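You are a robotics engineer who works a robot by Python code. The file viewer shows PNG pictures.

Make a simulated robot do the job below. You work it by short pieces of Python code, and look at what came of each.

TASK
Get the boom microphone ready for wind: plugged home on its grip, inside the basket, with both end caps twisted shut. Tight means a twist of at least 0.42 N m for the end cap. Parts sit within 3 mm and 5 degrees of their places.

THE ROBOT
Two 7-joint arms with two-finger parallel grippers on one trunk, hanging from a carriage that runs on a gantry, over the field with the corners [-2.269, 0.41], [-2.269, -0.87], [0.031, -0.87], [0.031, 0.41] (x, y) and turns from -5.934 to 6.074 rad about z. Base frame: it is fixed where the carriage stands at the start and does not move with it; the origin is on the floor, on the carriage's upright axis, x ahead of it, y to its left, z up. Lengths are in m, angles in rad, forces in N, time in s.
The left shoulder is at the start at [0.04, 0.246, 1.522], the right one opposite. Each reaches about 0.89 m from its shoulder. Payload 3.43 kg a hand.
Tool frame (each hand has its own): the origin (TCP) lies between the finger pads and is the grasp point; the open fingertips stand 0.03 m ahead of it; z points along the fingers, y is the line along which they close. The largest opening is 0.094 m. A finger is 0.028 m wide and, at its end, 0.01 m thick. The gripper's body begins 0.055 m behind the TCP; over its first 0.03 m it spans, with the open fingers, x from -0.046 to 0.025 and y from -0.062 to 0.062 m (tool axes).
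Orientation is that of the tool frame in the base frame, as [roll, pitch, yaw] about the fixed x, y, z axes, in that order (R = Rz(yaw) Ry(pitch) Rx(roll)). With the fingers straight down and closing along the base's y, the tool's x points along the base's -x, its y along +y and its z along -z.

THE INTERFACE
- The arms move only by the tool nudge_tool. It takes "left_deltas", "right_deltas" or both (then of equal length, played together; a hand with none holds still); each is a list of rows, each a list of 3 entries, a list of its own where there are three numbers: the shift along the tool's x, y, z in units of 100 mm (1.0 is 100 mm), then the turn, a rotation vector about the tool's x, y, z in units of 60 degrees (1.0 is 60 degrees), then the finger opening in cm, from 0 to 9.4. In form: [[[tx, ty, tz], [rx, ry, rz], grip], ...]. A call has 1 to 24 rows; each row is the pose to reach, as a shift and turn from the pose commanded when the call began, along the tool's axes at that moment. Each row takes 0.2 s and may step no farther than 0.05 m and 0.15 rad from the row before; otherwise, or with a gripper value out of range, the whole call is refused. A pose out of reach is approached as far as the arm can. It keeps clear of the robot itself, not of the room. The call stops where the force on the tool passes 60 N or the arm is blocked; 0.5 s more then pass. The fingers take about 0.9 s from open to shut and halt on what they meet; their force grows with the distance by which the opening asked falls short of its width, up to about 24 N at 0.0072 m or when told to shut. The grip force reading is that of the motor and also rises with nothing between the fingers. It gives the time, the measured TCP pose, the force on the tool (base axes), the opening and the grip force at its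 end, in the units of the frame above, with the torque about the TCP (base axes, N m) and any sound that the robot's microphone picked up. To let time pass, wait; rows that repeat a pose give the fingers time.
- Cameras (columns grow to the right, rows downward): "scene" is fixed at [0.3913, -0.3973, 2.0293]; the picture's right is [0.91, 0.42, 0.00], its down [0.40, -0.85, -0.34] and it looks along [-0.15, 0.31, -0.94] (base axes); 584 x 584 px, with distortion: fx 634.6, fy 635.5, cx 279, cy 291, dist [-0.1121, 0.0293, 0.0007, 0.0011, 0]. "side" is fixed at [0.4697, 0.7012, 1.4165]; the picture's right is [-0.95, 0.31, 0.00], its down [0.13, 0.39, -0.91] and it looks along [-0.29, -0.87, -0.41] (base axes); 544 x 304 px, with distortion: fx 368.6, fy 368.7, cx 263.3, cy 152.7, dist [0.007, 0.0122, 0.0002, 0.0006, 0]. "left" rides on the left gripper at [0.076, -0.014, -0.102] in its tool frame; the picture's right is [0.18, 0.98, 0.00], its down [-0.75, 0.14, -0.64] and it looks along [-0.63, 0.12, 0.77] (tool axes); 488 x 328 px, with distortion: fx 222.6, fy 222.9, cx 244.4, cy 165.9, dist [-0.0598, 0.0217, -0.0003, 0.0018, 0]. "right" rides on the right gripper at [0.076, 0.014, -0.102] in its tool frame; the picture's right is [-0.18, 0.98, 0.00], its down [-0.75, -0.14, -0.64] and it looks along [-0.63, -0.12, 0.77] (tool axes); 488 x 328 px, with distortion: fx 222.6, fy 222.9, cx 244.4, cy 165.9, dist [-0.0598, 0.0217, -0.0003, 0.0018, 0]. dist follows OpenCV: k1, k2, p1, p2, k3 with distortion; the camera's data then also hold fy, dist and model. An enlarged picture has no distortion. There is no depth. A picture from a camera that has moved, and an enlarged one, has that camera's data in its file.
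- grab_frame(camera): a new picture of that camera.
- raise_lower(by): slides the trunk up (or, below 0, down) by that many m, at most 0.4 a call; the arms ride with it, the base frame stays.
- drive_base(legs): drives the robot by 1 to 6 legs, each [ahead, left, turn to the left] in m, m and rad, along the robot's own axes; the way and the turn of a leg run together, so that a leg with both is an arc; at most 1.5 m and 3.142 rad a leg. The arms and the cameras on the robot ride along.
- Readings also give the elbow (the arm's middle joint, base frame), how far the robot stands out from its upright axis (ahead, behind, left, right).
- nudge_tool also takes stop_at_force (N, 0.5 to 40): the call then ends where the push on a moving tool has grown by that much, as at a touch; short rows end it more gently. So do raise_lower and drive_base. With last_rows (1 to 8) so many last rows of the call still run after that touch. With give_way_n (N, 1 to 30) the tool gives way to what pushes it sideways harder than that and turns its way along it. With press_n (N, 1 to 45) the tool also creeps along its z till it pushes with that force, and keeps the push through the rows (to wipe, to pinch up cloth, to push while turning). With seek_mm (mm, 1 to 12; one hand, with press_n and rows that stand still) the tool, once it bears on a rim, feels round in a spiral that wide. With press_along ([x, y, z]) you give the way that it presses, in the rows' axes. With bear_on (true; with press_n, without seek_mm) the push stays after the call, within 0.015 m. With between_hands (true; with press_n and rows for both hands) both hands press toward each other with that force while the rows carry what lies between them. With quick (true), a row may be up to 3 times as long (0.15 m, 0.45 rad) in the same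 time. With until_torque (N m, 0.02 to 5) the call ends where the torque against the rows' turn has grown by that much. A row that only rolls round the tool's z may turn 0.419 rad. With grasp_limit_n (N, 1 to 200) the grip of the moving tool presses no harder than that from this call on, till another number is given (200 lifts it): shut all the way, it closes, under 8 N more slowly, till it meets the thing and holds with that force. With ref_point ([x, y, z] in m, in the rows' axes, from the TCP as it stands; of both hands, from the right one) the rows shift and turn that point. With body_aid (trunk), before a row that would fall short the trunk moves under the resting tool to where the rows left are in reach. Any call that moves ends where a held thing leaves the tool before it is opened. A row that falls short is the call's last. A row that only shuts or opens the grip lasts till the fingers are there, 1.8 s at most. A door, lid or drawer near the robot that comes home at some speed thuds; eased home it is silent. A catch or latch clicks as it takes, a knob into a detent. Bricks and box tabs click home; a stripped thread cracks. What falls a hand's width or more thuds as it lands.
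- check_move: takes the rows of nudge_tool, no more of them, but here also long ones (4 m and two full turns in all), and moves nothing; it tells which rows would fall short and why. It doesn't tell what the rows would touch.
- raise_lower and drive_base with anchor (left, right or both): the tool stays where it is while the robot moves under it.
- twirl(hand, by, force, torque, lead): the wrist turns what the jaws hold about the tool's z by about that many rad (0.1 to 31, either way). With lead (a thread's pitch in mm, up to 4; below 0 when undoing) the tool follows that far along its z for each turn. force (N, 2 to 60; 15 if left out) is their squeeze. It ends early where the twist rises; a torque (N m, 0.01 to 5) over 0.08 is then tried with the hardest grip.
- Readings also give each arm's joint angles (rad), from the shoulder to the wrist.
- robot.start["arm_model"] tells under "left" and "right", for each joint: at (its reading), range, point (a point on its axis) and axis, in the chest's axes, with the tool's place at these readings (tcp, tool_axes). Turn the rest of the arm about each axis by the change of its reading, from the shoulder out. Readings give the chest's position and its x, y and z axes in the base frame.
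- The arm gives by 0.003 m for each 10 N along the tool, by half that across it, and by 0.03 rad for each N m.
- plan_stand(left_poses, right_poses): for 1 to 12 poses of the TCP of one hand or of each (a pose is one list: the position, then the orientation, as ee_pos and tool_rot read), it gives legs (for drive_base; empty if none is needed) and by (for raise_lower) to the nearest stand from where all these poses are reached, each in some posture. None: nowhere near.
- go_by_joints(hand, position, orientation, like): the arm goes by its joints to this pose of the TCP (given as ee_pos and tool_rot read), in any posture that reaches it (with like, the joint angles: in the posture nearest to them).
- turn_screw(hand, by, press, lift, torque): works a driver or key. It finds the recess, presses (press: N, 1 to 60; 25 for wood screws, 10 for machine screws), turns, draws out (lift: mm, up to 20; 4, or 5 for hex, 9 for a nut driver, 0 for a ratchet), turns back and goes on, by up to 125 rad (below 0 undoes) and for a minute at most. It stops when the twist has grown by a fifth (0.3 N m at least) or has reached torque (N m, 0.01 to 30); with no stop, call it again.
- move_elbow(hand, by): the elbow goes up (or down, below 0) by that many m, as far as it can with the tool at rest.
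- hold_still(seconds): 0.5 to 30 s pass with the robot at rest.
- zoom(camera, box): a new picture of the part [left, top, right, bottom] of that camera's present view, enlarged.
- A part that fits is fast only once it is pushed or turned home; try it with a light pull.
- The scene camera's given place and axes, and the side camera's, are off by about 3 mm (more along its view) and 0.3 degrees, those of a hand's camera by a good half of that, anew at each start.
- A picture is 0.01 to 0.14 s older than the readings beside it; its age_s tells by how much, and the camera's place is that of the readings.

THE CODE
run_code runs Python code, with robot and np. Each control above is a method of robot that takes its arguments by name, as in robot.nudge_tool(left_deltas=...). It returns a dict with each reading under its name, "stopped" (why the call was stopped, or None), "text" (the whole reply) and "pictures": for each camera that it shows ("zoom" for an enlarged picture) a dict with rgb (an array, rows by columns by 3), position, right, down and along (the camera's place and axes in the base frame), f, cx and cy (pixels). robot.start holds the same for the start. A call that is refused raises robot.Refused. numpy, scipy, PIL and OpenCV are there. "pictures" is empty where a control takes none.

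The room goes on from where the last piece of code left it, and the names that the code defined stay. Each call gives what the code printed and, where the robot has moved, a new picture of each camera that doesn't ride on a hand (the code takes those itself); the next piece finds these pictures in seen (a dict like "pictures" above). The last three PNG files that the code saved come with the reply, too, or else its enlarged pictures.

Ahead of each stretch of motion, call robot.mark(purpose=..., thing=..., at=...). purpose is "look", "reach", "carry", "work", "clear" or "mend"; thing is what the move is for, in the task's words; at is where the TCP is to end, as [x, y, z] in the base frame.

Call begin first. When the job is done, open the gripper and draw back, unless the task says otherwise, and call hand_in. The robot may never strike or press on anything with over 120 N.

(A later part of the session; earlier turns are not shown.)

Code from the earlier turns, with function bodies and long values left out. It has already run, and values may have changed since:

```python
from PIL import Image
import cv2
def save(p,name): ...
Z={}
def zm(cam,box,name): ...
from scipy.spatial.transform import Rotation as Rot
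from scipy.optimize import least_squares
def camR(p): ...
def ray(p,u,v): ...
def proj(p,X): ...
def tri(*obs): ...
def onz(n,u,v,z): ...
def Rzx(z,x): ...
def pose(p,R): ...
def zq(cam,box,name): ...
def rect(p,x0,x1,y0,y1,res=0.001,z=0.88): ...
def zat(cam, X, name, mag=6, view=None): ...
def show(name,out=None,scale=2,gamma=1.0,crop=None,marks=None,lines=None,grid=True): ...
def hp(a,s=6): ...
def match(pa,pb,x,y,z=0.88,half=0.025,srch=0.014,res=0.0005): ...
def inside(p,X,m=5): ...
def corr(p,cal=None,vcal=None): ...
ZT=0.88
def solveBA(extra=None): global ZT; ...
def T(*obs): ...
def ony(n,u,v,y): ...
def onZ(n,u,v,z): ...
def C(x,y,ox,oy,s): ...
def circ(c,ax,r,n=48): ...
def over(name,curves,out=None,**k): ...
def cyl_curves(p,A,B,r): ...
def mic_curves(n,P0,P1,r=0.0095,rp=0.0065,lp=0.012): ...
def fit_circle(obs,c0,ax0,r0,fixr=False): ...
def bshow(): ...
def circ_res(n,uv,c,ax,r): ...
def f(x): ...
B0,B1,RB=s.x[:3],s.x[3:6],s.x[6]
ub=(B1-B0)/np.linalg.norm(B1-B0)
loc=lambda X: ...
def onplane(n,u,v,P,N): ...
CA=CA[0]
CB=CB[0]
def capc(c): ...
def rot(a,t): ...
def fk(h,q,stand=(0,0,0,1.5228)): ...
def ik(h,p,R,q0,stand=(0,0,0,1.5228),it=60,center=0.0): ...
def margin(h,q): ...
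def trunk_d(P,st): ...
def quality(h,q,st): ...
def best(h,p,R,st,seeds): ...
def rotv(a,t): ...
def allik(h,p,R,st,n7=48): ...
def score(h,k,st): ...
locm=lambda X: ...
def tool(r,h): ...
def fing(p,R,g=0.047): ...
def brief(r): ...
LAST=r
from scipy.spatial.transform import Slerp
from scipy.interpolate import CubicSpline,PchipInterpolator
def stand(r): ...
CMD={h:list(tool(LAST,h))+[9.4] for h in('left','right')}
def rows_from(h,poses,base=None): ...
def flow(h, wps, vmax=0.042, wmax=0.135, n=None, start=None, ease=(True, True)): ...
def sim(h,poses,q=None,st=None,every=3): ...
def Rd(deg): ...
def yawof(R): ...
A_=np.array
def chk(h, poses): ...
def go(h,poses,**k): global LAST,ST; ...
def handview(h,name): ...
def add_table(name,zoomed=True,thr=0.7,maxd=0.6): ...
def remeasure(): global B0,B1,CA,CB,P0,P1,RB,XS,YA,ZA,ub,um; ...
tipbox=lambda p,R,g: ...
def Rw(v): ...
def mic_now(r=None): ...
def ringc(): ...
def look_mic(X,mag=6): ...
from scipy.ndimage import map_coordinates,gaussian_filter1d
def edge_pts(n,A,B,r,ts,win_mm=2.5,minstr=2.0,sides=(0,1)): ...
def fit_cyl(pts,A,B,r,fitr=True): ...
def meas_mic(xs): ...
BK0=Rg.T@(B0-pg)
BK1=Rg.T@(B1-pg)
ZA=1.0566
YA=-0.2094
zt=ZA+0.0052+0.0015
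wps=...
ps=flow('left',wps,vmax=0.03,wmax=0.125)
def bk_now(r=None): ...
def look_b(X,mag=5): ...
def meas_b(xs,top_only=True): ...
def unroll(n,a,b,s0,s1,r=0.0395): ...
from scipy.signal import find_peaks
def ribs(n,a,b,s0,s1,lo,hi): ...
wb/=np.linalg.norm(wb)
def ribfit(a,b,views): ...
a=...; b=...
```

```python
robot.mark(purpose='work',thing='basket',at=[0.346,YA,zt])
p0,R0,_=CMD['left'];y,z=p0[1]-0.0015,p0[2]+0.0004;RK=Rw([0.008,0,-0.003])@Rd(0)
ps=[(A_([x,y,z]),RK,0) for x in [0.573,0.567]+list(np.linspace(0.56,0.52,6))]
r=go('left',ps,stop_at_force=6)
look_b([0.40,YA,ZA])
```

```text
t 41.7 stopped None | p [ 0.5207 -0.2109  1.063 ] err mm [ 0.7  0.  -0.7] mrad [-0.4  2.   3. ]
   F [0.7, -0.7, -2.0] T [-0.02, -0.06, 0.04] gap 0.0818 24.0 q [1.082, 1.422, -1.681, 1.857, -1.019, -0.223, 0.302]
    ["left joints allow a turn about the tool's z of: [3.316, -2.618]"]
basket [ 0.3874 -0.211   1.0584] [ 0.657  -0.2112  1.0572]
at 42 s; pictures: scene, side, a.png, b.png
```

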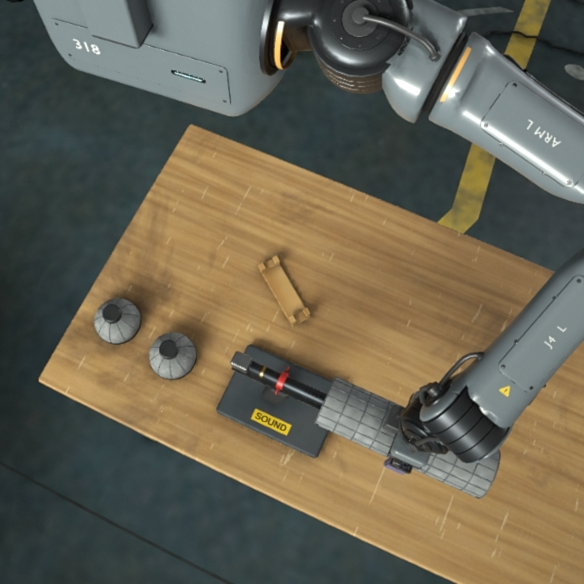

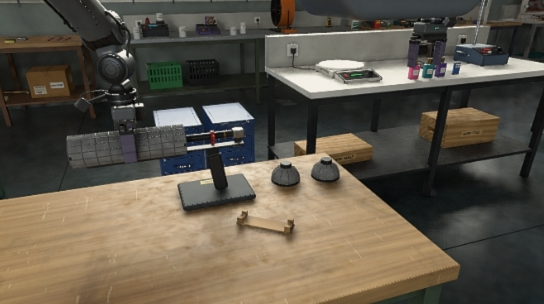

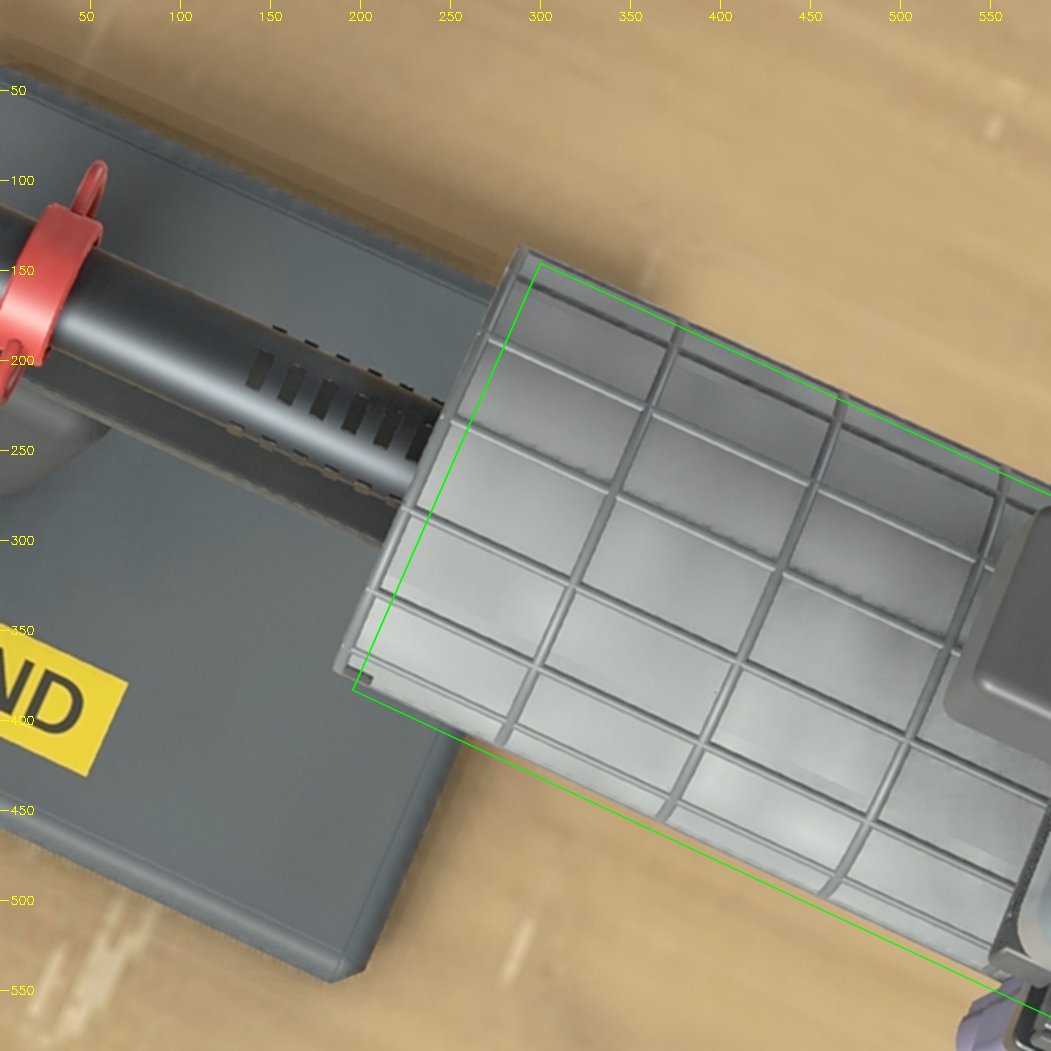

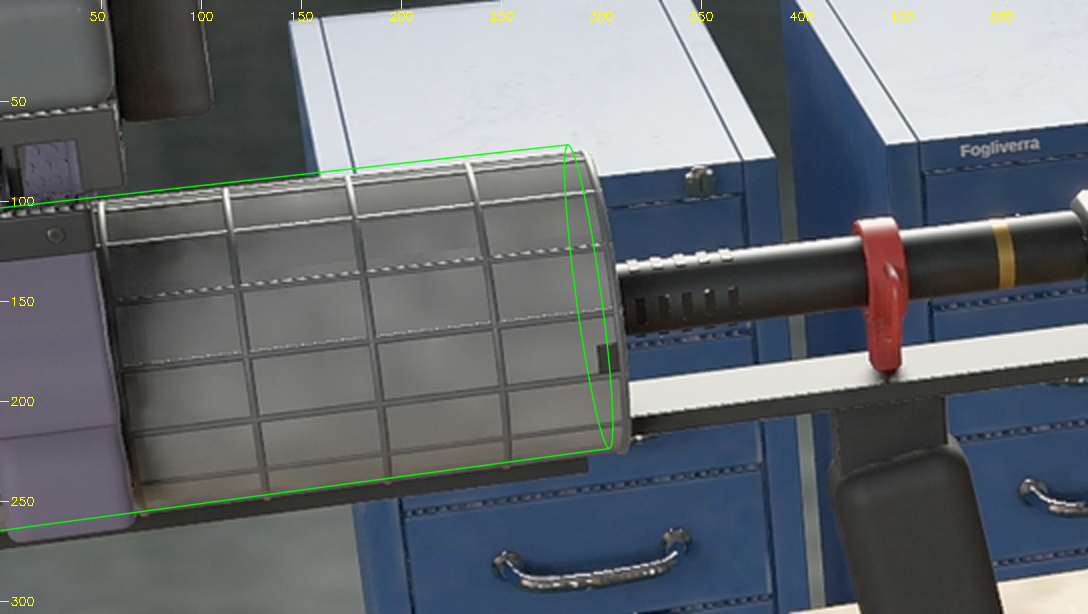

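```python
xs=list(np.arange(0.51,0.365,-0.012))+list(np.arange(0.36,0.328,-0.004))
ps=[(A_([x,y,z-0.0003]),RK,0) for x in xs];print(len(ps),chk('left',ps))
r=go('left',ps,stop_at_force=9)
look_b([0.25,YA,ZA],mag=4)
```

```text
21 every row is in reach
t 46.7 stopped stopped in row 10 (left hand): the force on the tool changed by as much as was asked; the commanded pose now lies on the row's line, as far along as the tool got | p [ 0.4177 -0.211   1.0621] err mm [85.7 -0.1 -1.3] mrad [-0.4  7.  -1. ]
   F [-1.5, 0.5, -6.9] T [-0.07, 0.09, -0.02] gap 0.0818 24.4 q [1.049, 1.278, -1.649, 2.028, -1.1, -0.37, 0.588]
    ["left joints allow a turn about the tool's z of: [3.665, -2.443]", "stopped in row 10 (left hand): the force on the tool changed by as much as was asked; the commanded pose now lies on the row's line, as far along as the tool got"]
basket [ 0.2844 -0.2105  1.0581] [ 0.5539 -0.2119  1.0556]
at 47 s; pictures: scene, side, a.png, b.png
```

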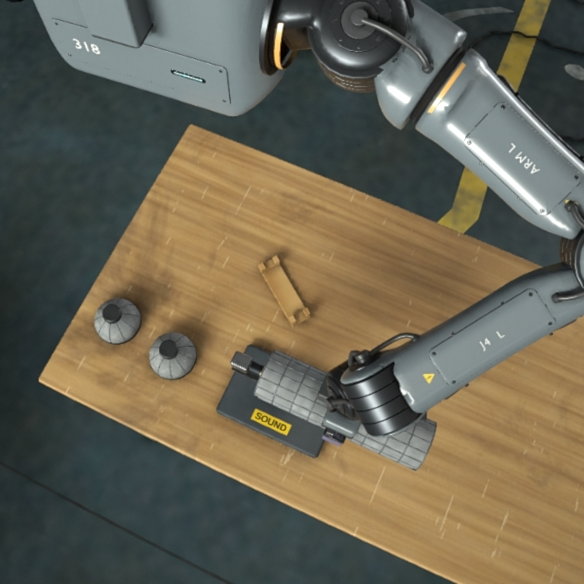

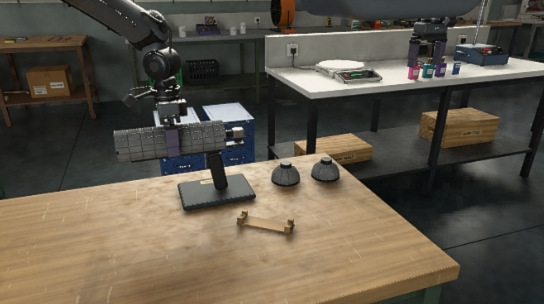

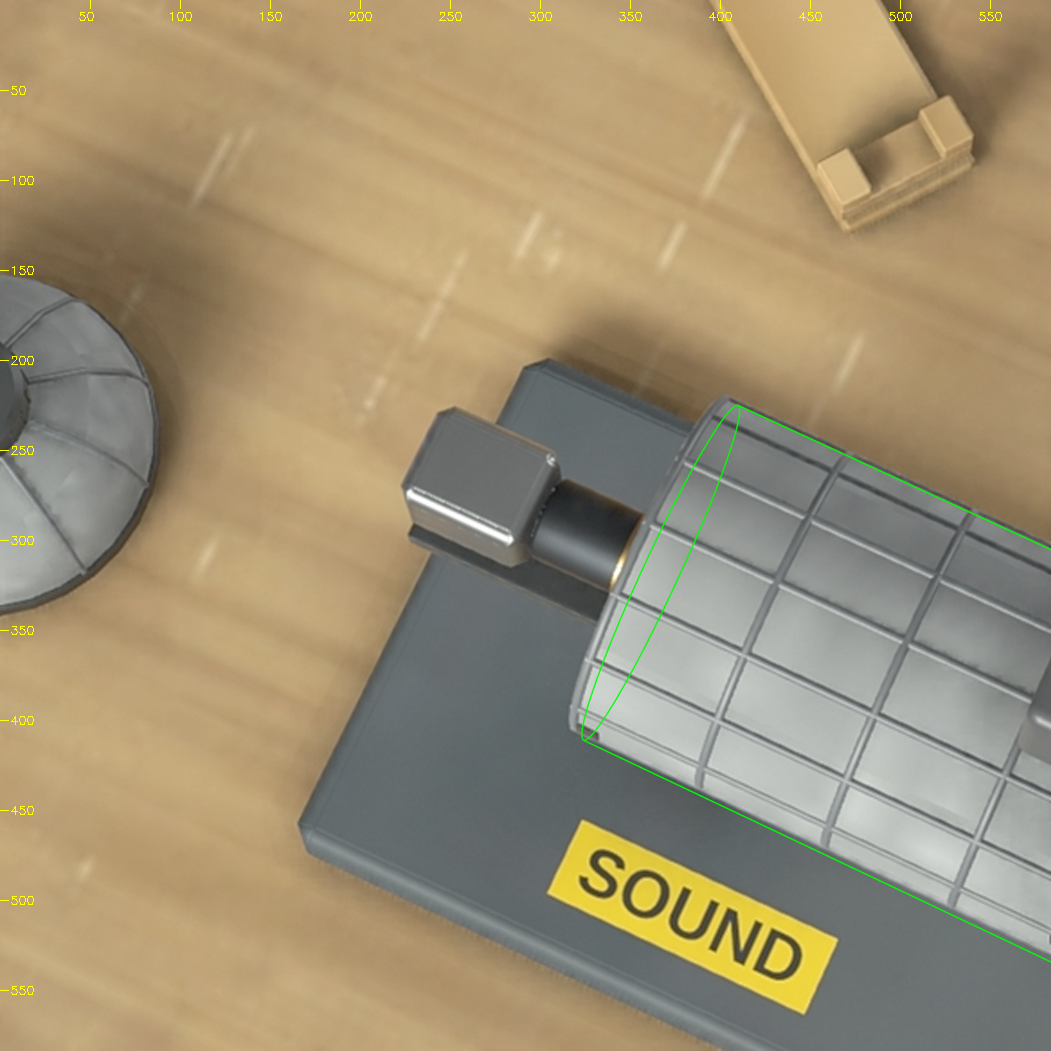

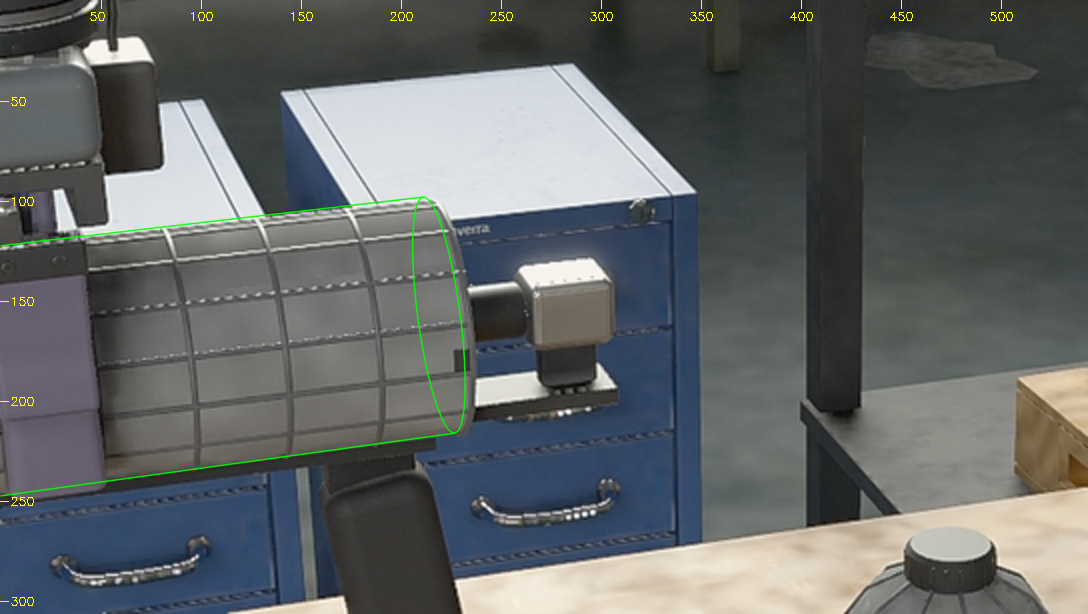

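```python
CMD['left']=[A_([0.4175,y,z-0.0003]),RK,0]
z2=z-0.0018;RK2=Rw([0.008,-0.002,-0.002])@Rd(0)
xs=[0.414,0.408]+list(np.arange(0.40,0.365,-0.010))+list(np.arange(0.362,0.328,-0.004))
ps=[(A_([x,y+0.0003,z2]),RK2,0) for x in xs]
r=go('left',ps,stop_at_force=12)
look_b([0.25,YA,ZA],mag=4)
```

```text
t 50.9 stopped stopped in row 14 (left hand): the force on the tool changed by as much as was asked; the commanded pose now lies on the row's line, as far along as the tool got | p [ 0.3452 -0.2102  1.0613] err mm [15.2  0.4 -0.6] mrad [-0.4  2.   1. ]
   F [2.4, 0.5, -0.3] T [0.01, 0.06, 0.0] gap 0.0818 23.7 q [1.033, 1.108, -1.634, 2.091, -1.197, -0.463, 0.826]
    ["left joints allow a turn about the tool's z of: [3.84, -2.094]", "stopped in row 14 (left hand): the force on the tool changed by as much as was asked; the commanded pose now lies on the row's line, as far along as the tool got"]
basket [ 0.2119 -0.2101  1.0564] [ 0.4815 -0.2106  1.0558]
at 51 s; pictures: scene, side, a.png, b.png
```

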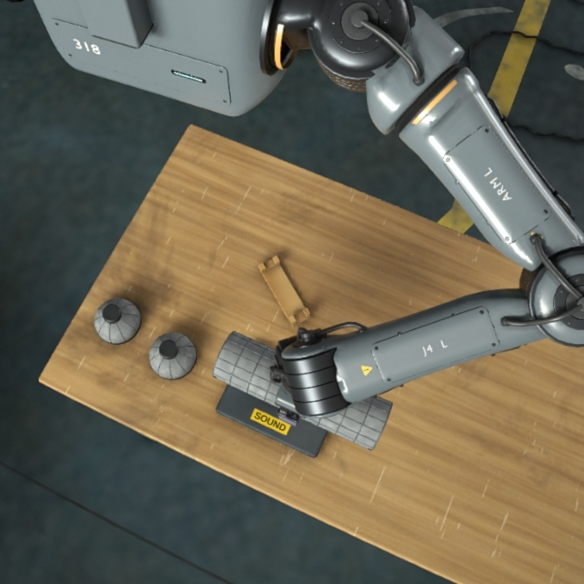

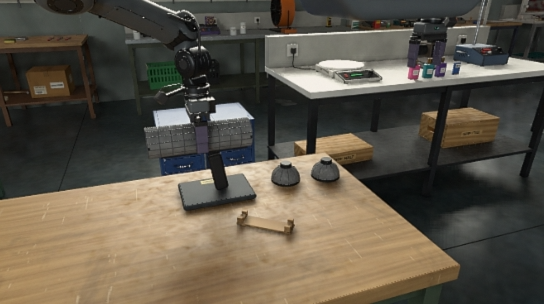

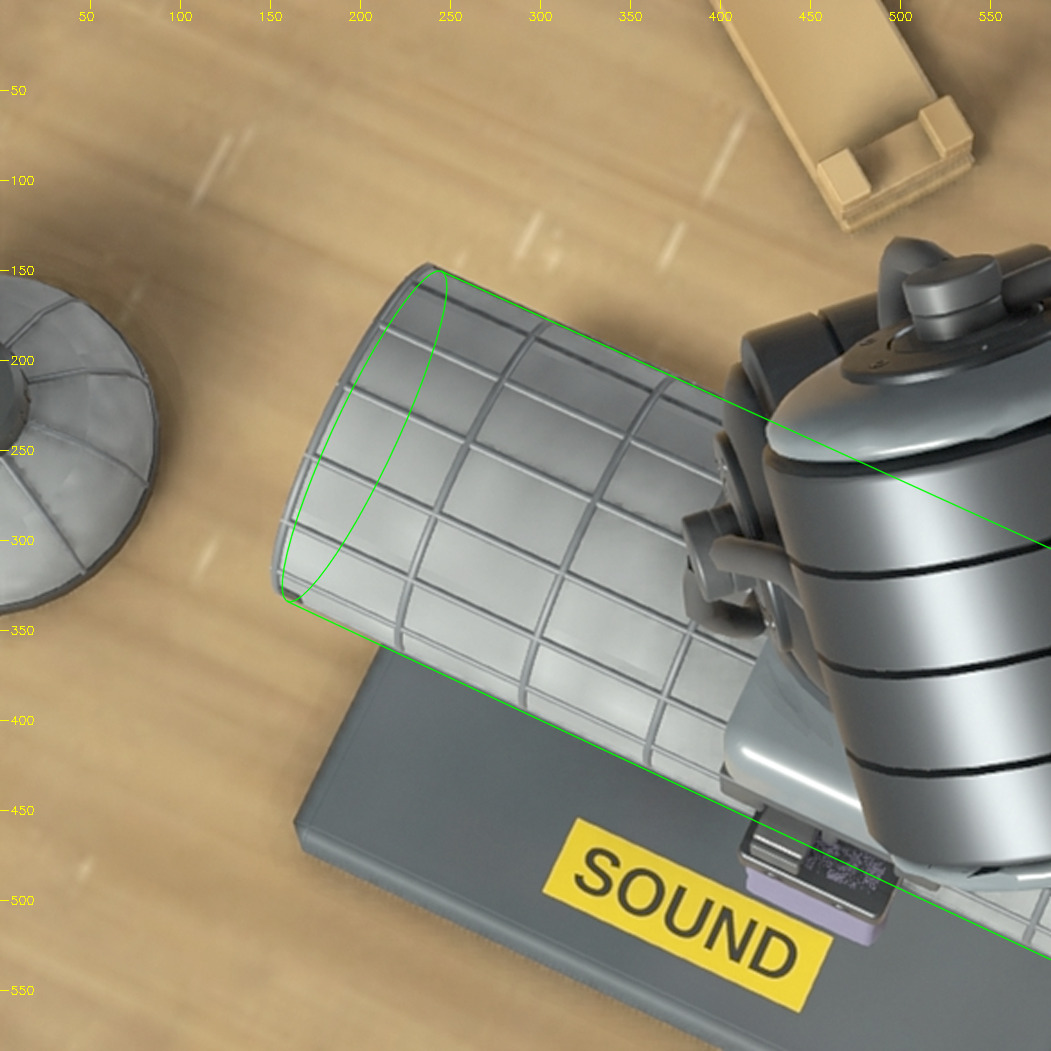

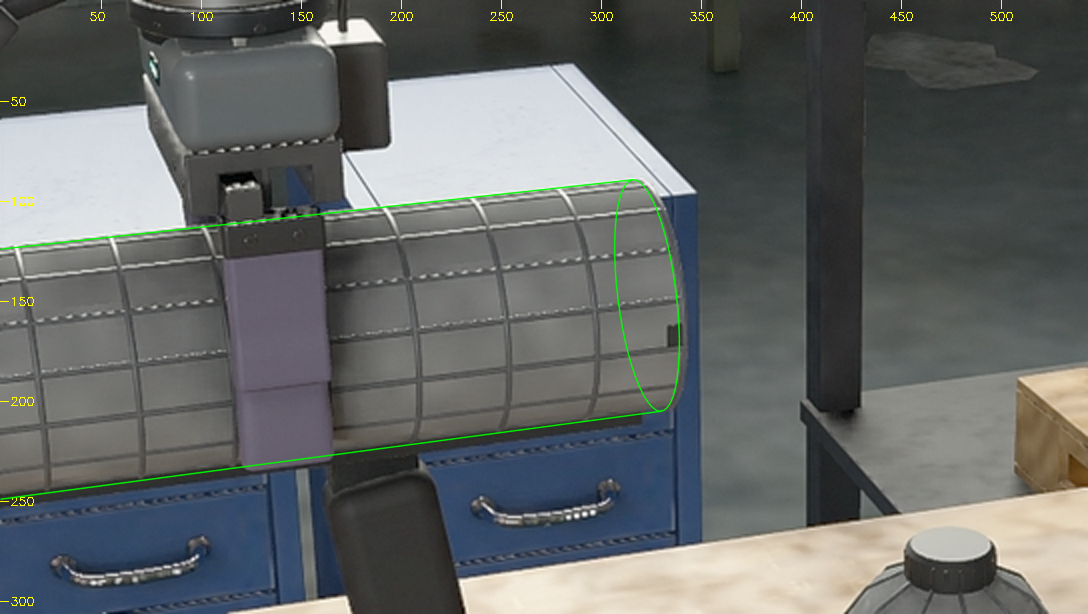

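```python
def shift_on(n0,n1,x,y,z,half=0.02,srch=0.006,res=0.0002):
    A=rect(corr(n0),x-half,x+half-1e-6,y-half*.6+1e-6,y+half*.6,res,z);B=rect(corr(n1),x-half-srch,x+half+srch-1e-6,y-half*.6-srch+1e-6,y+half*.6+srch,res,z)
    S=cv2.matchTemplate(B,A,cv2.TM_CCOEFF_NORMED);_,m,_,(i,j)=cv2.minMaxLoc(S);n=srch/res
    di=(S[j,i+1]-S[j,i-1])/2/(2*S[j,i]-S[j,i-1]-S[j,i+1]);dj=(S[j+1,i]-S[j-1,i])/2/(2*S[j,i]-S[j-1,i]-S[j+1,i])
    return np.round([(i+di-n)*res*1000,-(j+dj-n)*res*1000,m],2)
def stand_shift():
    zat('scene',[0.31,-0.25,0.897],'s_now',mag=4)
    o=[shift_on('s_grip','s_now',x,y,0.897,half=h) for x,y,h in[(0.283,-0.268,0.016),(0.333,-0.268,0.016),(0.212,-0.29,0.012),(0.405,-0.29,0.012)]]
    print('stand shift mm',o);return o
stand_shift()
def polar(n,a,ax,s0,s1,t0,t1,r=0.0398,res=0.0002):
    e1=np.cross([0,0,1],ax);e1/=np.linalg.norm(e1);e2=np.cross(ax,e1)
    th=np.radians(np.linspace(t0,t1,120));ss=np.arange(s0,s1,res)
    P=a+ss[None,:,None]*ax+r*(np.sin(th)[:,None,None]*e1+np.cos(th)[:,None,None]*e2)
    uv=proj(corr(n),P.reshape(-1,3)).reshape(len(th),len(ss),2).astype(np.float32)
    return ss,cv2.remap(np.ascontiguousarray(Z[n]['rgb']),uv[...,0],uv[...,1],cv2.INTER_LINEAR)
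def hoops(n,x0,x1,t0,t1):
    ss,I=polar(n,A_([0,YA,ZA]),A_([1.,0,0]),x0,x1,t0,t1);g=np.median(I.mean(2),0);d=gaussian_filter1d(g,20)-gaussian_filter1d(g,3);k,_=find_peaks(d,height=4,distance=60);return np.round(ss[k],4)
zat('scene',[0.24,YA,ZA],'s_r',mag=5);zat('scene',[0.45,YA,ZA],'s_f',mag=5);zat('side',[0.26,YA,ZA],'d_r',mag=5);zat('side',[0.43,YA,ZA],'d_f',mag=5)
print(hoops('s_r',0.195,0.28,-40,20),hoops('s_f',0.41,0.495,-40,20),hoops('d_r',0.195,0.32,50,100),hoops('d_f',0.37,0.495,50,100))
show('s_f','a.png',1.5,0.7);show('d_f','b.png',2,0.7);show('d_r','c.png',2,0.6)
```

```text
stand shift mm [array([-1.28, -0.08,  1.  ]), array([-1.27, -0.09,  1.  ]), array([-0.15, -0.03,  0.98]), array([-1.45,  0.19,  0.98])]
[0.2098 0.2398 0.2696] [0.4188 0.4482 0.4782] [0.2082 0.2398 0.2696 0.2994] [0.3886 0.4184 0.4482 0.4778]
at 51 s; pictures: a.png, b.png, c.png
```

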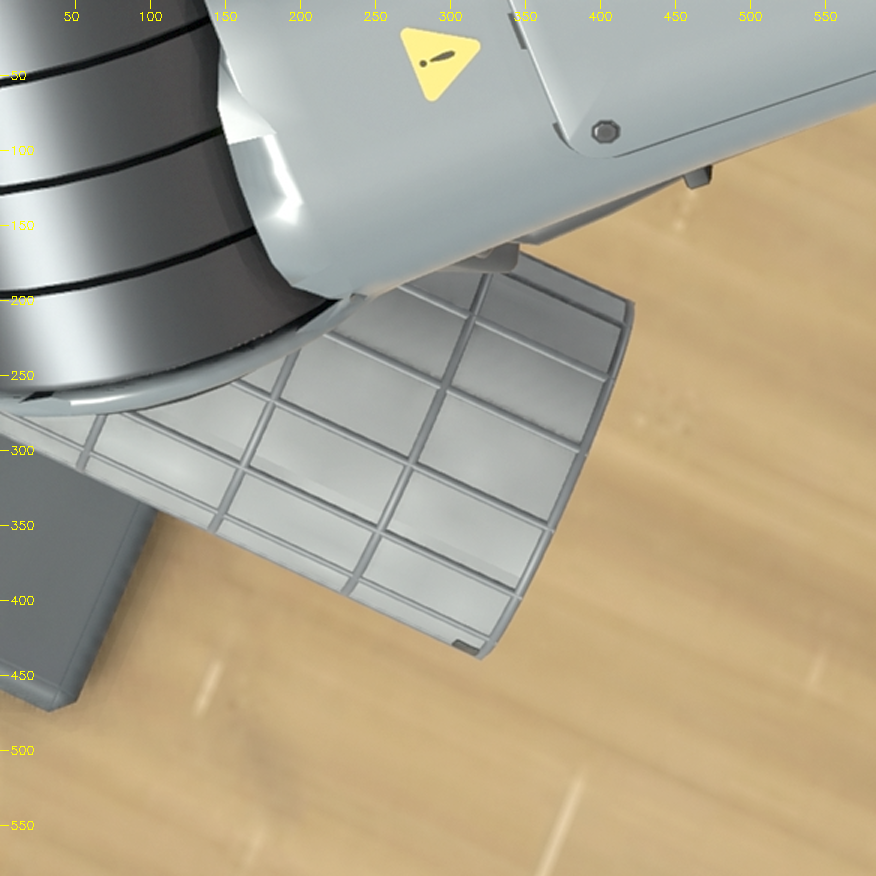

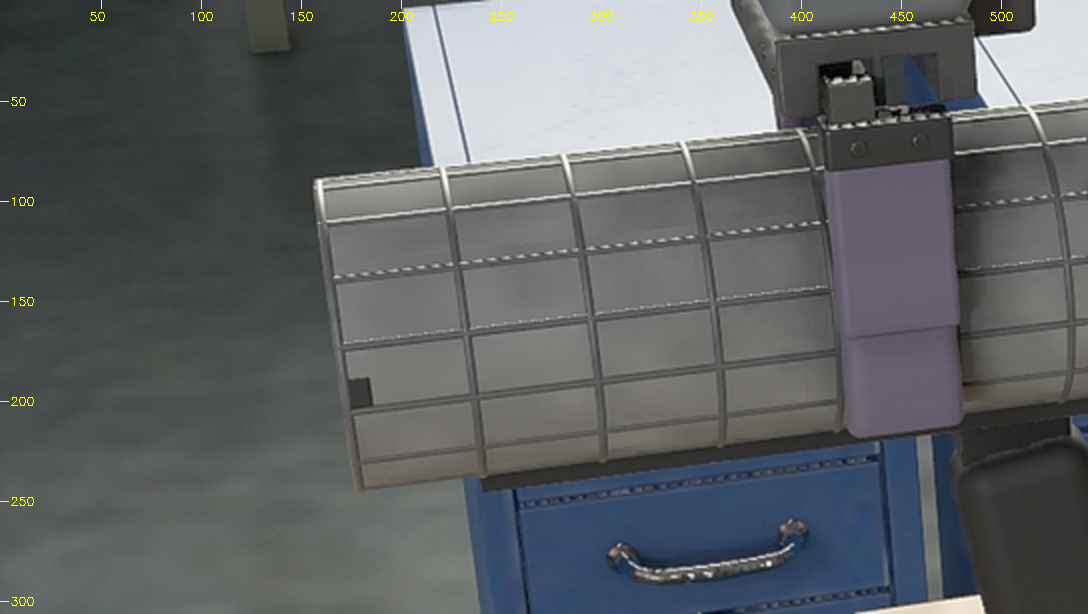

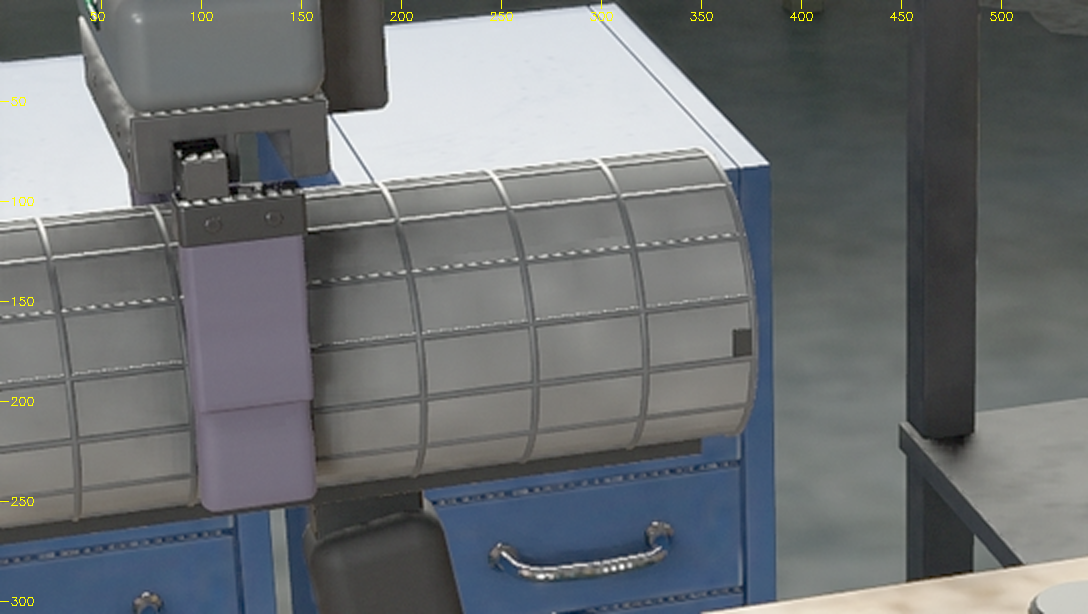

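```python
XR,XF=0.2092,0.4788
ST=stand(LAST);print(ST)
CMD['left']=[A_([0.345,y+0.0003,z2]),RK2,0];CMD['right']=list(tool(LAST,'right'))+[9.4]
for cz in(1.35,1.30,1.27):
    st=(*ST[:3],cz)
    Q,s=allik('left',[0.567,YA,ZA],Rzx([-1,0,0],[0,0,1]),st,144);k=np.argsort(-s)[:60:8]
    print('front',cz);print(np.round(np.c_[Q[k],s[k],[fk('left',q,st)[2][3] for q in Q[k]]],2))
    Q,s=allik('right',[0.12,YA,ZA],Rzx([1,0,0],[0,0,1]),st,144);k=np.argsort(-s)[:100:15]
    print('rear',cz);print(np.round(np.c_[Q[k],s[k],[fk('right',q,st)[2][3] for q in Q[k]]],2))
```

```text
(0.0282, 0.0785, np.float64(-1.497030884215454), 1.5229)
front 1.35
[[ 1.08  1.41 -1.91  1.14  0.    1.9  -2.4   0.11  0.61  0.01  1.3 ]
 [ 0.78  1.42 -1.58  1.14  0.16  1.91 -2.23  0.1   0.61  0.02  1.29]
 [ 0.49  1.4  -1.26  1.12  0.31  1.92 -2.05  0.09  0.61  0.03  1.28]
 [ 0.28  1.36 -1.    1.11  0.45  1.95 -1.88  0.06  0.61  0.04  1.26]]
rear 1.35
[[ 0.45  0.76 -1.29  2.11 -0.15  0.19 -2.53  0.35 -0.42 -0.12  1.11]
 [-0.19  0.12 -0.27  2.04 -1.21 -0.03 -2.88  0.13 -0.25  0.05  1.01]]
front 1.3
[[ 1.7   1.51 -2.44  1.27 -0.    1.88 -2.31  0.12  0.62  0.04  1.28]
 [ 0.15  1.5  -0.83  1.26  0.3   1.9  -1.96  0.1   0.61  0.05  1.26]
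 [-0.14  1.39 -0.44  1.22  0.57  1.96 -1.61  0.05  0.61  0.06  1.22]
 [-1.12  1.81  0.25  1.23 -0.51  1.94 -2.92  0.03  0.61 -0.01  1.31]
 [-0.16  1.34 -0.38  1.2   0.66  2.   -1.48  0.01  0.6   0.07  1.21]]
rear 1.3
[[ 1.29  0.68 -2.22  2.22  0.54  0.07 -2.23  0.29 -0.39 -0.26  1.2 ]]
front 1.27
[[-0.36  1.61 -0.31  1.33  0.02  1.88 -2.23  0.13  0.62  0.05  1.26]
 [ 1.68  1.58 -2.32  1.33  0.17  1.89 -2.05  0.12  0.62  0.06  1.25]
 [-0.61  1.51  0.    1.32  0.32  1.9  -1.88  0.11  0.62  0.07  1.24]
 [-0.47  1.46 -0.1   1.3   0.45  1.92 -1.7   0.08  0.61  0.07  1.22]
 [-0.38  1.4  -0.13  1.28  0.58  1.96 -1.53  0.05  0.61  0.08  1.2 ]]
rear 1.27
[[ 1.37  0.69 -2.23  2.28  0.53  0.02 -2.18  0.23 -0.39 -0.26  1.2 ]]
at 51 s; pictures: none, as the robot has not moved
```

```python
DZ=0.22
ZG=0.9555  # TCP height for the knob grasp
def Rfront(roll): return Rzx([-1,0,0],[0,0,1])@rot([0,0,1],roll)
def Rrear(roll): return Rzx([1,0,0],[0,0,1])@rot([0,0,1],roll)
def mix(Ra,Rb,t): return Slerp([0,1],Rot.from_matrix([Ra,Rb]))(t).as_matrix()
psi=50
gB=A_([CB[0],CB[1],ZG]);gA=A_([CA[0],CA[1],ZG])
wL1=[(A_([0.343,-0.212,1.125]),Rd(0),9.4),(A_([0.30,-0.222,1.165]),Rd(10),9.0),(A_([0.16,-0.225,1.155]),Rd(35),7),(A_([0.10,CB[1],1.08]),Rd(psi-2),5.6),(gB+[0,0,0.055],Rd(psi),5.2)]
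pL1=flow('left',wL1);print(len(pL1));q=sim('left',pL1+[(gB,Rd(psi),5)],every=4)
RF=Rfront(1.65)
wL2=[(gB+[0,0,0.10],Rd(psi),0),(A_([0.12,-0.25,1.19]),Rd(psi),0),(A_([0.30,-0.29,1.265]),mix(Rd(psi),RF,0.2),0),(A_([0.50,-0.26,1.28]),mix(Rd(psi),RF,0.6),0),(A_([0.568,YA,ZA+DZ]),RF,0)]
pL2=flow('left',wL2,start=[gB,Rd(psi),0]);print(len(pL2));q=sim('left',pL2,q=q,every=3)
al=pL1[2::4]+[pL1[-1],(gB,Rd(psi),5)]+pL2[2::2]+[pL2[-1]];print(len(al),chk('left',al))
```

```text
13
0 [ 0.345 -0.211  1.078] [ 1.06  1.12 -1.62  2.13 -1.24 -0.45  0.87] el [ 0.58 -0.07  1.44] 
4 [ 0.263 -0.223  1.164] [ 1.39  0.88 -1.72  2.3  -1.43 -0.27  1.63] el [ 0.54 -0.16  1.48] 
8 [ 0.121 -0.223  1.123] [ 1.32  0.39 -1.78  2.09 -1.42 -0.35  2.35] el [ 0.4  -0.25  1.44] 
12 [ 0.093 -0.221  1.011] [ 1.12  0.28 -1.89  1.78 -1.22 -0.51  2.27] el [ 0.36 -0.23  1.37] 
13 [ 0.093 -0.221  0.956] [ 1.04  0.26 -1.94  1.62 -1.08 -0.54  2.13] el [ 0.36 -0.22  1.34] 
23
0 [ 0.093 -0.221  0.972] [ 1.06  0.27 -1.92  1.67 -1.12 -0.54  2.17] el [ 0.36 -0.22  1.35] 
3 [ 0.094 -0.223  1.087] [ 1.23  0.31 -1.79  1.96 -1.4  -0.42  2.45] el [ 0.37 -0.25  1.41] 
6 [ 0.127 -0.254  1.2  ] [ 1.5   0.44 -1.69  2.14 -1.45 -0.13  2.5 ] el [ 0.42 -0.25  1.5 ] 
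9 [ 0.234 -0.283  1.251] [ 1.55  0.9  -1.58  2.17 -1.39  0.11  2.15] el [ 0.54 -0.16  1.52] 
12 [ 0.355 -0.287  1.271] [ 1.54  1.26 -1.55  1.99 -1.35  0.42  1.72] el [ 0.6  -0.05  1.52] 
15 [ 0.474 -0.268  1.279] [ 1.86  1.37 -2.04  1.58 -1.44  0.89  1.24] el [ 0.61 -0.02  1.54] 
17 [ 0.521 -0.252  1.28 ] [ 1.94  1.3  -2.36  1.36 -1.45  1.23  1.03] el [ 0.61 -0.03  1.54] ERR 0.018
18 [ 0.539 -0.242  1.28 ] [ 1.88  1.32 -2.36  1.32 -1.45  1.35  1.  ] el [ 0.61 -0.03  1.53] ERR 0.036
19 [ 0.554 -0.232  1.279] [ 1.81  1.34 -2.36  1.29 -1.45  1.47  0.98] el [ 0.61 -0.02  1.53] ERR 0.053
20 [ 0.564 -0.221  1.278] [ 1.85  1.43 -2.36  1.36 -1.45  1.47  1.05] el [0.61 0.01 1.52] ERR 0.069
21 [ 0.568 -0.213  1.277] [ 1.88  1.51 -2.36  1.41 -1.45  1.47  1.11] el [0.62 0.03 1.52] ERR 0.080
22 [ 0.568 -0.209  1.277] [ 1.9   1.54 -2.36  1.43 -1.45  1.47  1.14] el [0.62 0.04 1.51] ERR 0.085
17 left hand would fall short: row 14, 15, 16, 17 (row 14: joint 3, 5 at its end (1 is at the shoulder); short by 0.027 m and 0.175 rad; another posture of the arm reaches the last pose; with body_aid the robot looks for a place from which the rows are in reach)
at 51 s; pictures: scene, side
```

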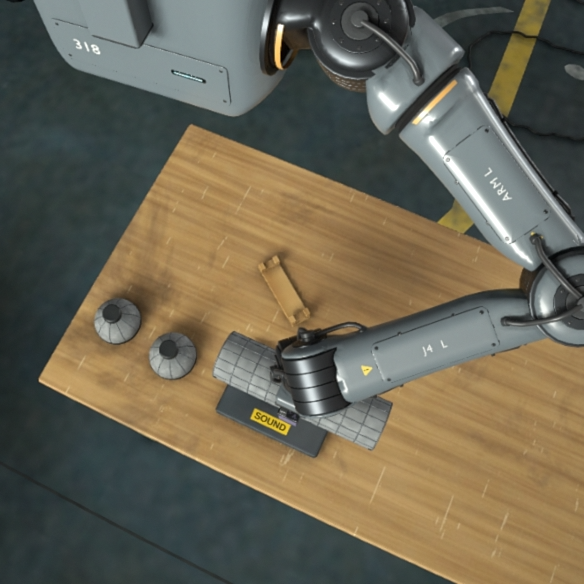

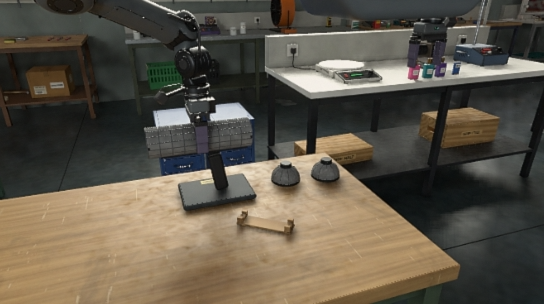

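```python
def jpath(h,qs,st,g=0,vmax=0.042,wmax=0.135):
    qs=np.array(qs);s=np.r_[0,np.cumsum(np.linalg.norm(np.diff(qs,axis=0),axis=1))];ss=np.linspace(0,s[-1],25)
    Qs=PchipInterpolator(s,qs)(ss);W=[list(fk(h,q,st)[:2])+[g] for q in Qs];return W
Q,s=allik('left',[0.568,YA,ZA+DZ],Rfront(0),ST,720);ok=s>0.115;Qk=Q[ok];qF=Qk[np.abs(Qk[:,2]+1.7).argmin()].copy();print(qF)
roll=-(2.35-qF[6]);RF=Rfront(roll);qF[6]=2.35;qF,e=ik('left',A_([0.568,YA,ZA+DZ]),RF,qF,ST);print(qF,e,RF[:,0])
qB=A_([1.04,0.26,-1.94,1.62,-1.08,-0.54,2.13]);qB,e=ik('left',gB,Rd(psi),qB,ST)
qU,e=ik('left',gB+[0,-0.003,0.13],Rd(psi),qB,ST);print(qU,e)
W=jpath('left',[qU,qF],ST)
def cap_clear(p,R):
    pts=np.vstack([circ(p+R[:,2]*0.075,R[:,2],0.045,24),circ(p-R[:,2]*0.07,R[:,2],0.075,12),[p+R@A_([0.09,0,-0.11])]])
    dx=np.maximum(np.maximum(XR-pts[:,0],pts[:,0]-XF),0);dr=np.maximum(np.hypot(pts[:,1]-YA,pts[:,2]-ZA)-0.041,0)
    return np.hypot(dx,dr).min()
for p,R,g in W[::2]: print(np.round(p,3),np.round(R[:,2],2),'%.3f'%cap_clear(p,R))
al=pL1[2::4]+[pL1[-1],(gB,Rd(psi),5)]+W[::2];print(len(al),chk('left',al))
```

```text
[ 0.9789  1.5178 -1.6997  1.2552  0.1329  1.8919 -2.1642]
[ 0.9792  1.5194 -1.6998  1.2575  0.1337  1.8912  2.3509] 2.814929873193756e-06 [ 0.      0.9804 -0.1969]
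[ 1.2184  0.3055 -1.776   1.949  -1.4045 -0.427   2.4415] 3.062223211952644e-08
[ 0.093 -0.224  1.086] [ 0. -0. -1.] 0.072
[ 0.103 -0.217  1.072] [-0.1   0.18 -0.98] 0.045
[ 0.11  -0.22   1.067] [-0.25  0.31 -0.92] 0.023
[ 0.119 -0.232  1.069] [-0.43  0.36 -0.83] 0.011
[ 0.136 -0.253  1.077] [-0.6   0.36 -0.71] 0.010
[ 0.163 -0.278  1.09 ] [-0.75  0.29 -0.59] 0.016
[ 0.203 -0.302  1.108] [-0.86  0.2  -0.46] 0.028
[ 0.254 -0.32   1.13 ] [-0.94  0.11 -0.33] 0.032
[ 0.314 -0.327  1.155] [-0.98  0.02 -0.21] 0.053
[ 0.38  -0.32   1.184] [-0.99 -0.03 -0.11] 0.059
[ 0.446 -0.297  1.214] [-1.   -0.06 -0.04] 0.075
[ 0.51  -0.26   1.245] [-1.   -0.04 -0.  ] 0.110
[ 0.568 -0.209  1.277] [-1. -0.  0.] 0.135
18 every row is in reach
at 51 s; pictures: scene, side
```

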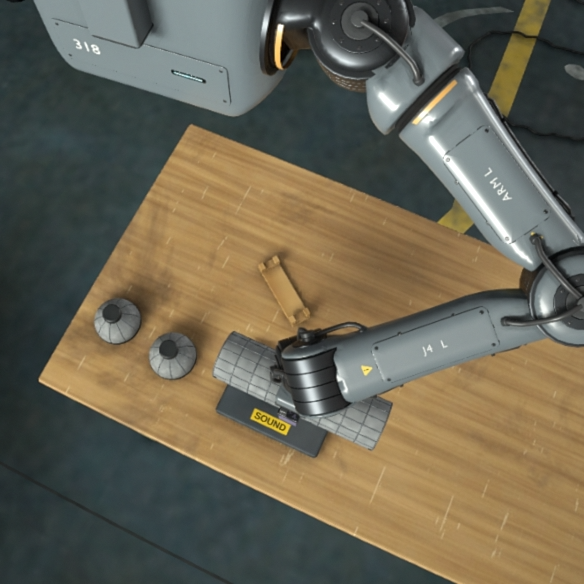

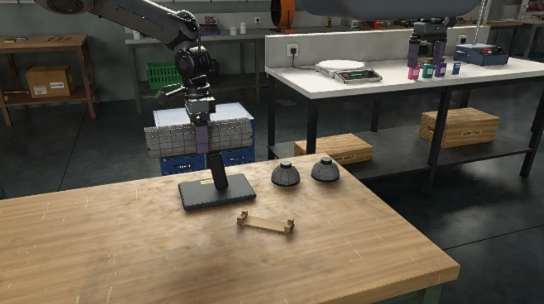

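```python
robot.mark(purpose='clear',thing='basket',at=[0.343,-0.212,1.125])
p0,R0,_=CMD['left']
r=go('left',[(p0,R0,9.4)])
robot.mark(purpose='reach',thing='end cap',at=[float(v) for v in gB])
wL1=[(A_([0.344,-0.2105,1.125]),Rd(0),9.4),(A_([0.30,-0.218,1.168]),Rd(8),9.0),(A_([0.16,-0.225,1.158]),Rd(35),7),(A_([0.10,CB[1],1.08]),Rd(psi-2),5.6),(gB+[0,0,0.055],Rd(psi),5.2)]
r=go('left',flow('left',wL1,vmax=0.036));handview('left','L4')
add_table('L4');solveBA()
keep=(YA,ZA);remeasure();YA,ZA=keep
def capc(c): return [circ([c[0],c[1],z],[0,0,1],r) for z,r in[(c[2],0.015),(c[2]-0.013,0.017),(ZT,0.0445)]]
zat('left',CB,'l_c',mag=2,view='L4');over('l_c',capc(CB),'a.png',scale=2)
zat('scene',[0.24,YA,ZA],'s_r',mag=5);zat('scene',[0.45,YA,ZA],'s_f',mag=5);zat('side',[0.43,YA,ZA],'d_f',mag=5)
print(hoops('s_f',0.38,0.495,-40,20),hoops('d_f',0.37,0.495,50,100));stand_shift()
```

```text
t 51.6 stopped None | p [ 0.3438 -0.2113  1.0594] err mm [-1.2 -0.7 -2.5] mrad [-0.4  4.   1. ]
   F [0.7, -0.3, 0.3] T [-0.01, -0.01, 0.0] gap 0.0941 0.1 q [1.031, 1.105, -1.634, 2.087, -1.197, -0.464, 0.826]
    ["left joints allow a turn about the tool's z of: [3.84, -2.094]"]
t 55.6 stopped None | p [ 0.0932 -0.2224  1.0113] err mm [ 0.4 -1.3  0.8] mrad [ 2.4  1.3 -1.7]
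   F [-0.1, -0.4, -0.1] T [0.04, -0.04, 0.0] gap 0.0521 0.1 q [1.286, 0.211, -2.093, 1.806, -1.059, -0.4, 2.361]
    ["left joints allow a turn about the tool's z of: [5.585, -0.698]"]
L4 t0.01_-0.32 [0.8  0.03] [-1.   0.1]
L4 t0.19_-0.32 [0.94 0.02] [-0.6 -0. ]
L4 t0.25_-0.32 [0.9  0.05] [-0.6  0. ]
ZT 0.8803 +- 0.0014 rms mm 0.1369550221637836 max 0.9530340890106571
scene [-0.1 -1.2 -2.9  4.4 -1.3 -0.5] +- [1.2 1.3 1.6 1.1 1.  1.2]
side [ 1.1  0.5 -1.6 -1.2 -1.  -4. ] +- [1.3 1.4 1.3 1.  1.4 0.6]
left [ 1.   1.9  4.4  0.8 -3.4  0.8] +- [0.5 0.9 1.  1.3 1.3 1.3]
right [ 2.2 -1.3 -2.7 -0.4 -2.8 -0.3] +- [1.  1.  1.2 1.9 1.8 2. ]
L1 [ 0.1  0.1  0.2  0.4  0.4 -0.5]
L2 [ 0.2 -0.2  0.1 -0.3 -0.6 -0.4]
L3 [-0.1  0.  -0.1 -0.1  0.1  0.4]
L4 [ 0.1 -0.1  0.  -0.2 -0.2  0. ]
left0 [-0.2  0.2 -0.1  0.3 -0.2  0.7]
right0 [ 0.1 -0.1 -0.1 -0.1 -0.4 -0. ]
shM [ 0.4237 -0.2214  1.0283]
shP [ 0.4237 -0.1973  1.0277]
tipM [ 0.4357 -0.2174  1.0266]
tipP [ 0.4356 -0.2013  1.0265]
mic [0.1364 0.0496 0.9037] [ 0.3146 -0.0824  0.9036] 
basket [ 0.5526 -0.1586  0.9209] [0.5289 0.11   0.9208] 0.039906981499302684 
caps [-0.0348 -0.2067  0.9377] [ 0.0925 -0.2211  0.938 ] 
axis -0.2093416361694272 1.056031497785047 socket [ 0.2558 -0.2096  1.0564]
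[0.3858 0.3982 0.4184 0.4484 0.4782] [0.3886 0.4184 0.4482 0.4808]
stand shift mm [array([-1.28, -0.09,  1.  ]), array([-1.27, -0.09,  1.  ]), array([-0.  , -0.02,  0.98]), array([-1.45,  0.16,  0.98])]
at 56 s; pictures: scene, side, a.png
```

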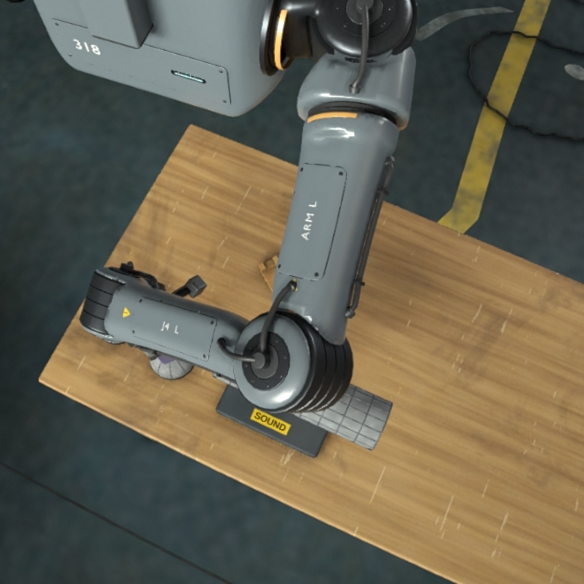

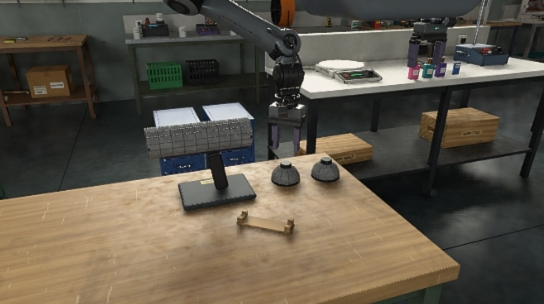

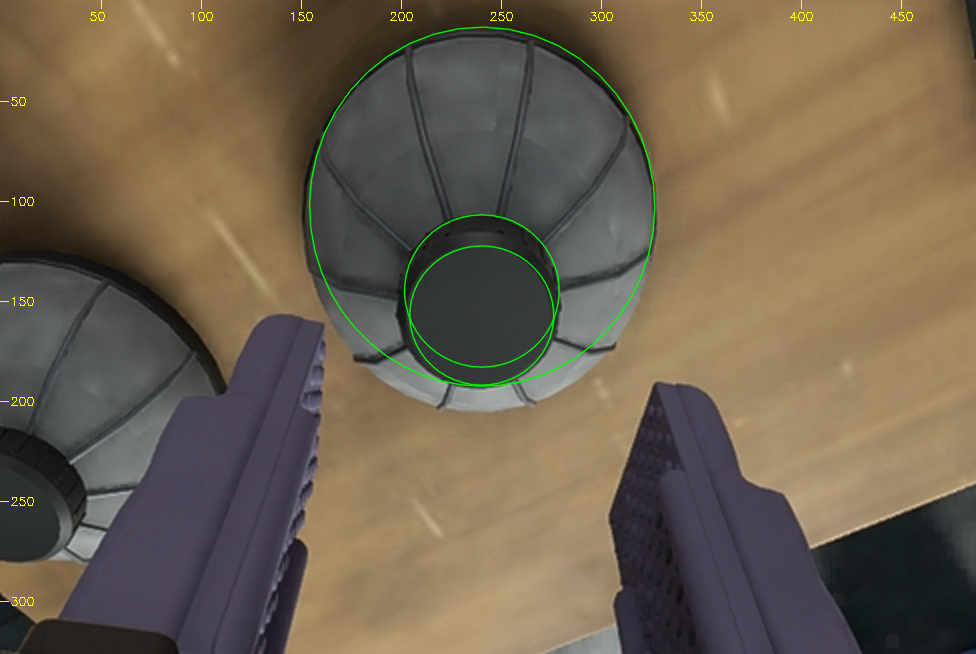

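```python
gB=A_([CB[0]+0.0001,CB[1]+0.0003,0.9562])
r=go('left',flow('left',[(gB,Rd(psi),4.6)],vmax=0.02)+[(gB,Rd(psi),0)])
pg,Rg=tool(r,'left');print('cap top in tool',Rg.T@(CB-pg))
handview('left','L5');zat('left',CB,'l_c',mag=1.6,view='L5');over('l_c',capc(CB),'a.png',scale=2,gamma=0.7)
zat('side',CB,'d_c');over('d_c',capc(CB),'b.png',scale=3,gamma=0.7,crop=(120,50,420,280))
```

```text
t 58.1 stopped None | p [ 0.0922 -0.2215  0.9548] err mm [-0.4 -0.7 -1.4] mrad [ 1.1 -0.2 -3.7]
   F [1.6, -0.2, -0.3] T [-0.04, 0.01, 0.01] gap 0.0323 23.9 q [1.189, 0.175, -2.15, 1.648, -0.949, -0.421, 2.248]
    ["left joints allow a turn about the tool's z of: [5.411, -1.222]"]
cap top in tool [ 0.0005 -0.      0.0168]
at 58 s; pictures: scene, side, a.png, b.png
```

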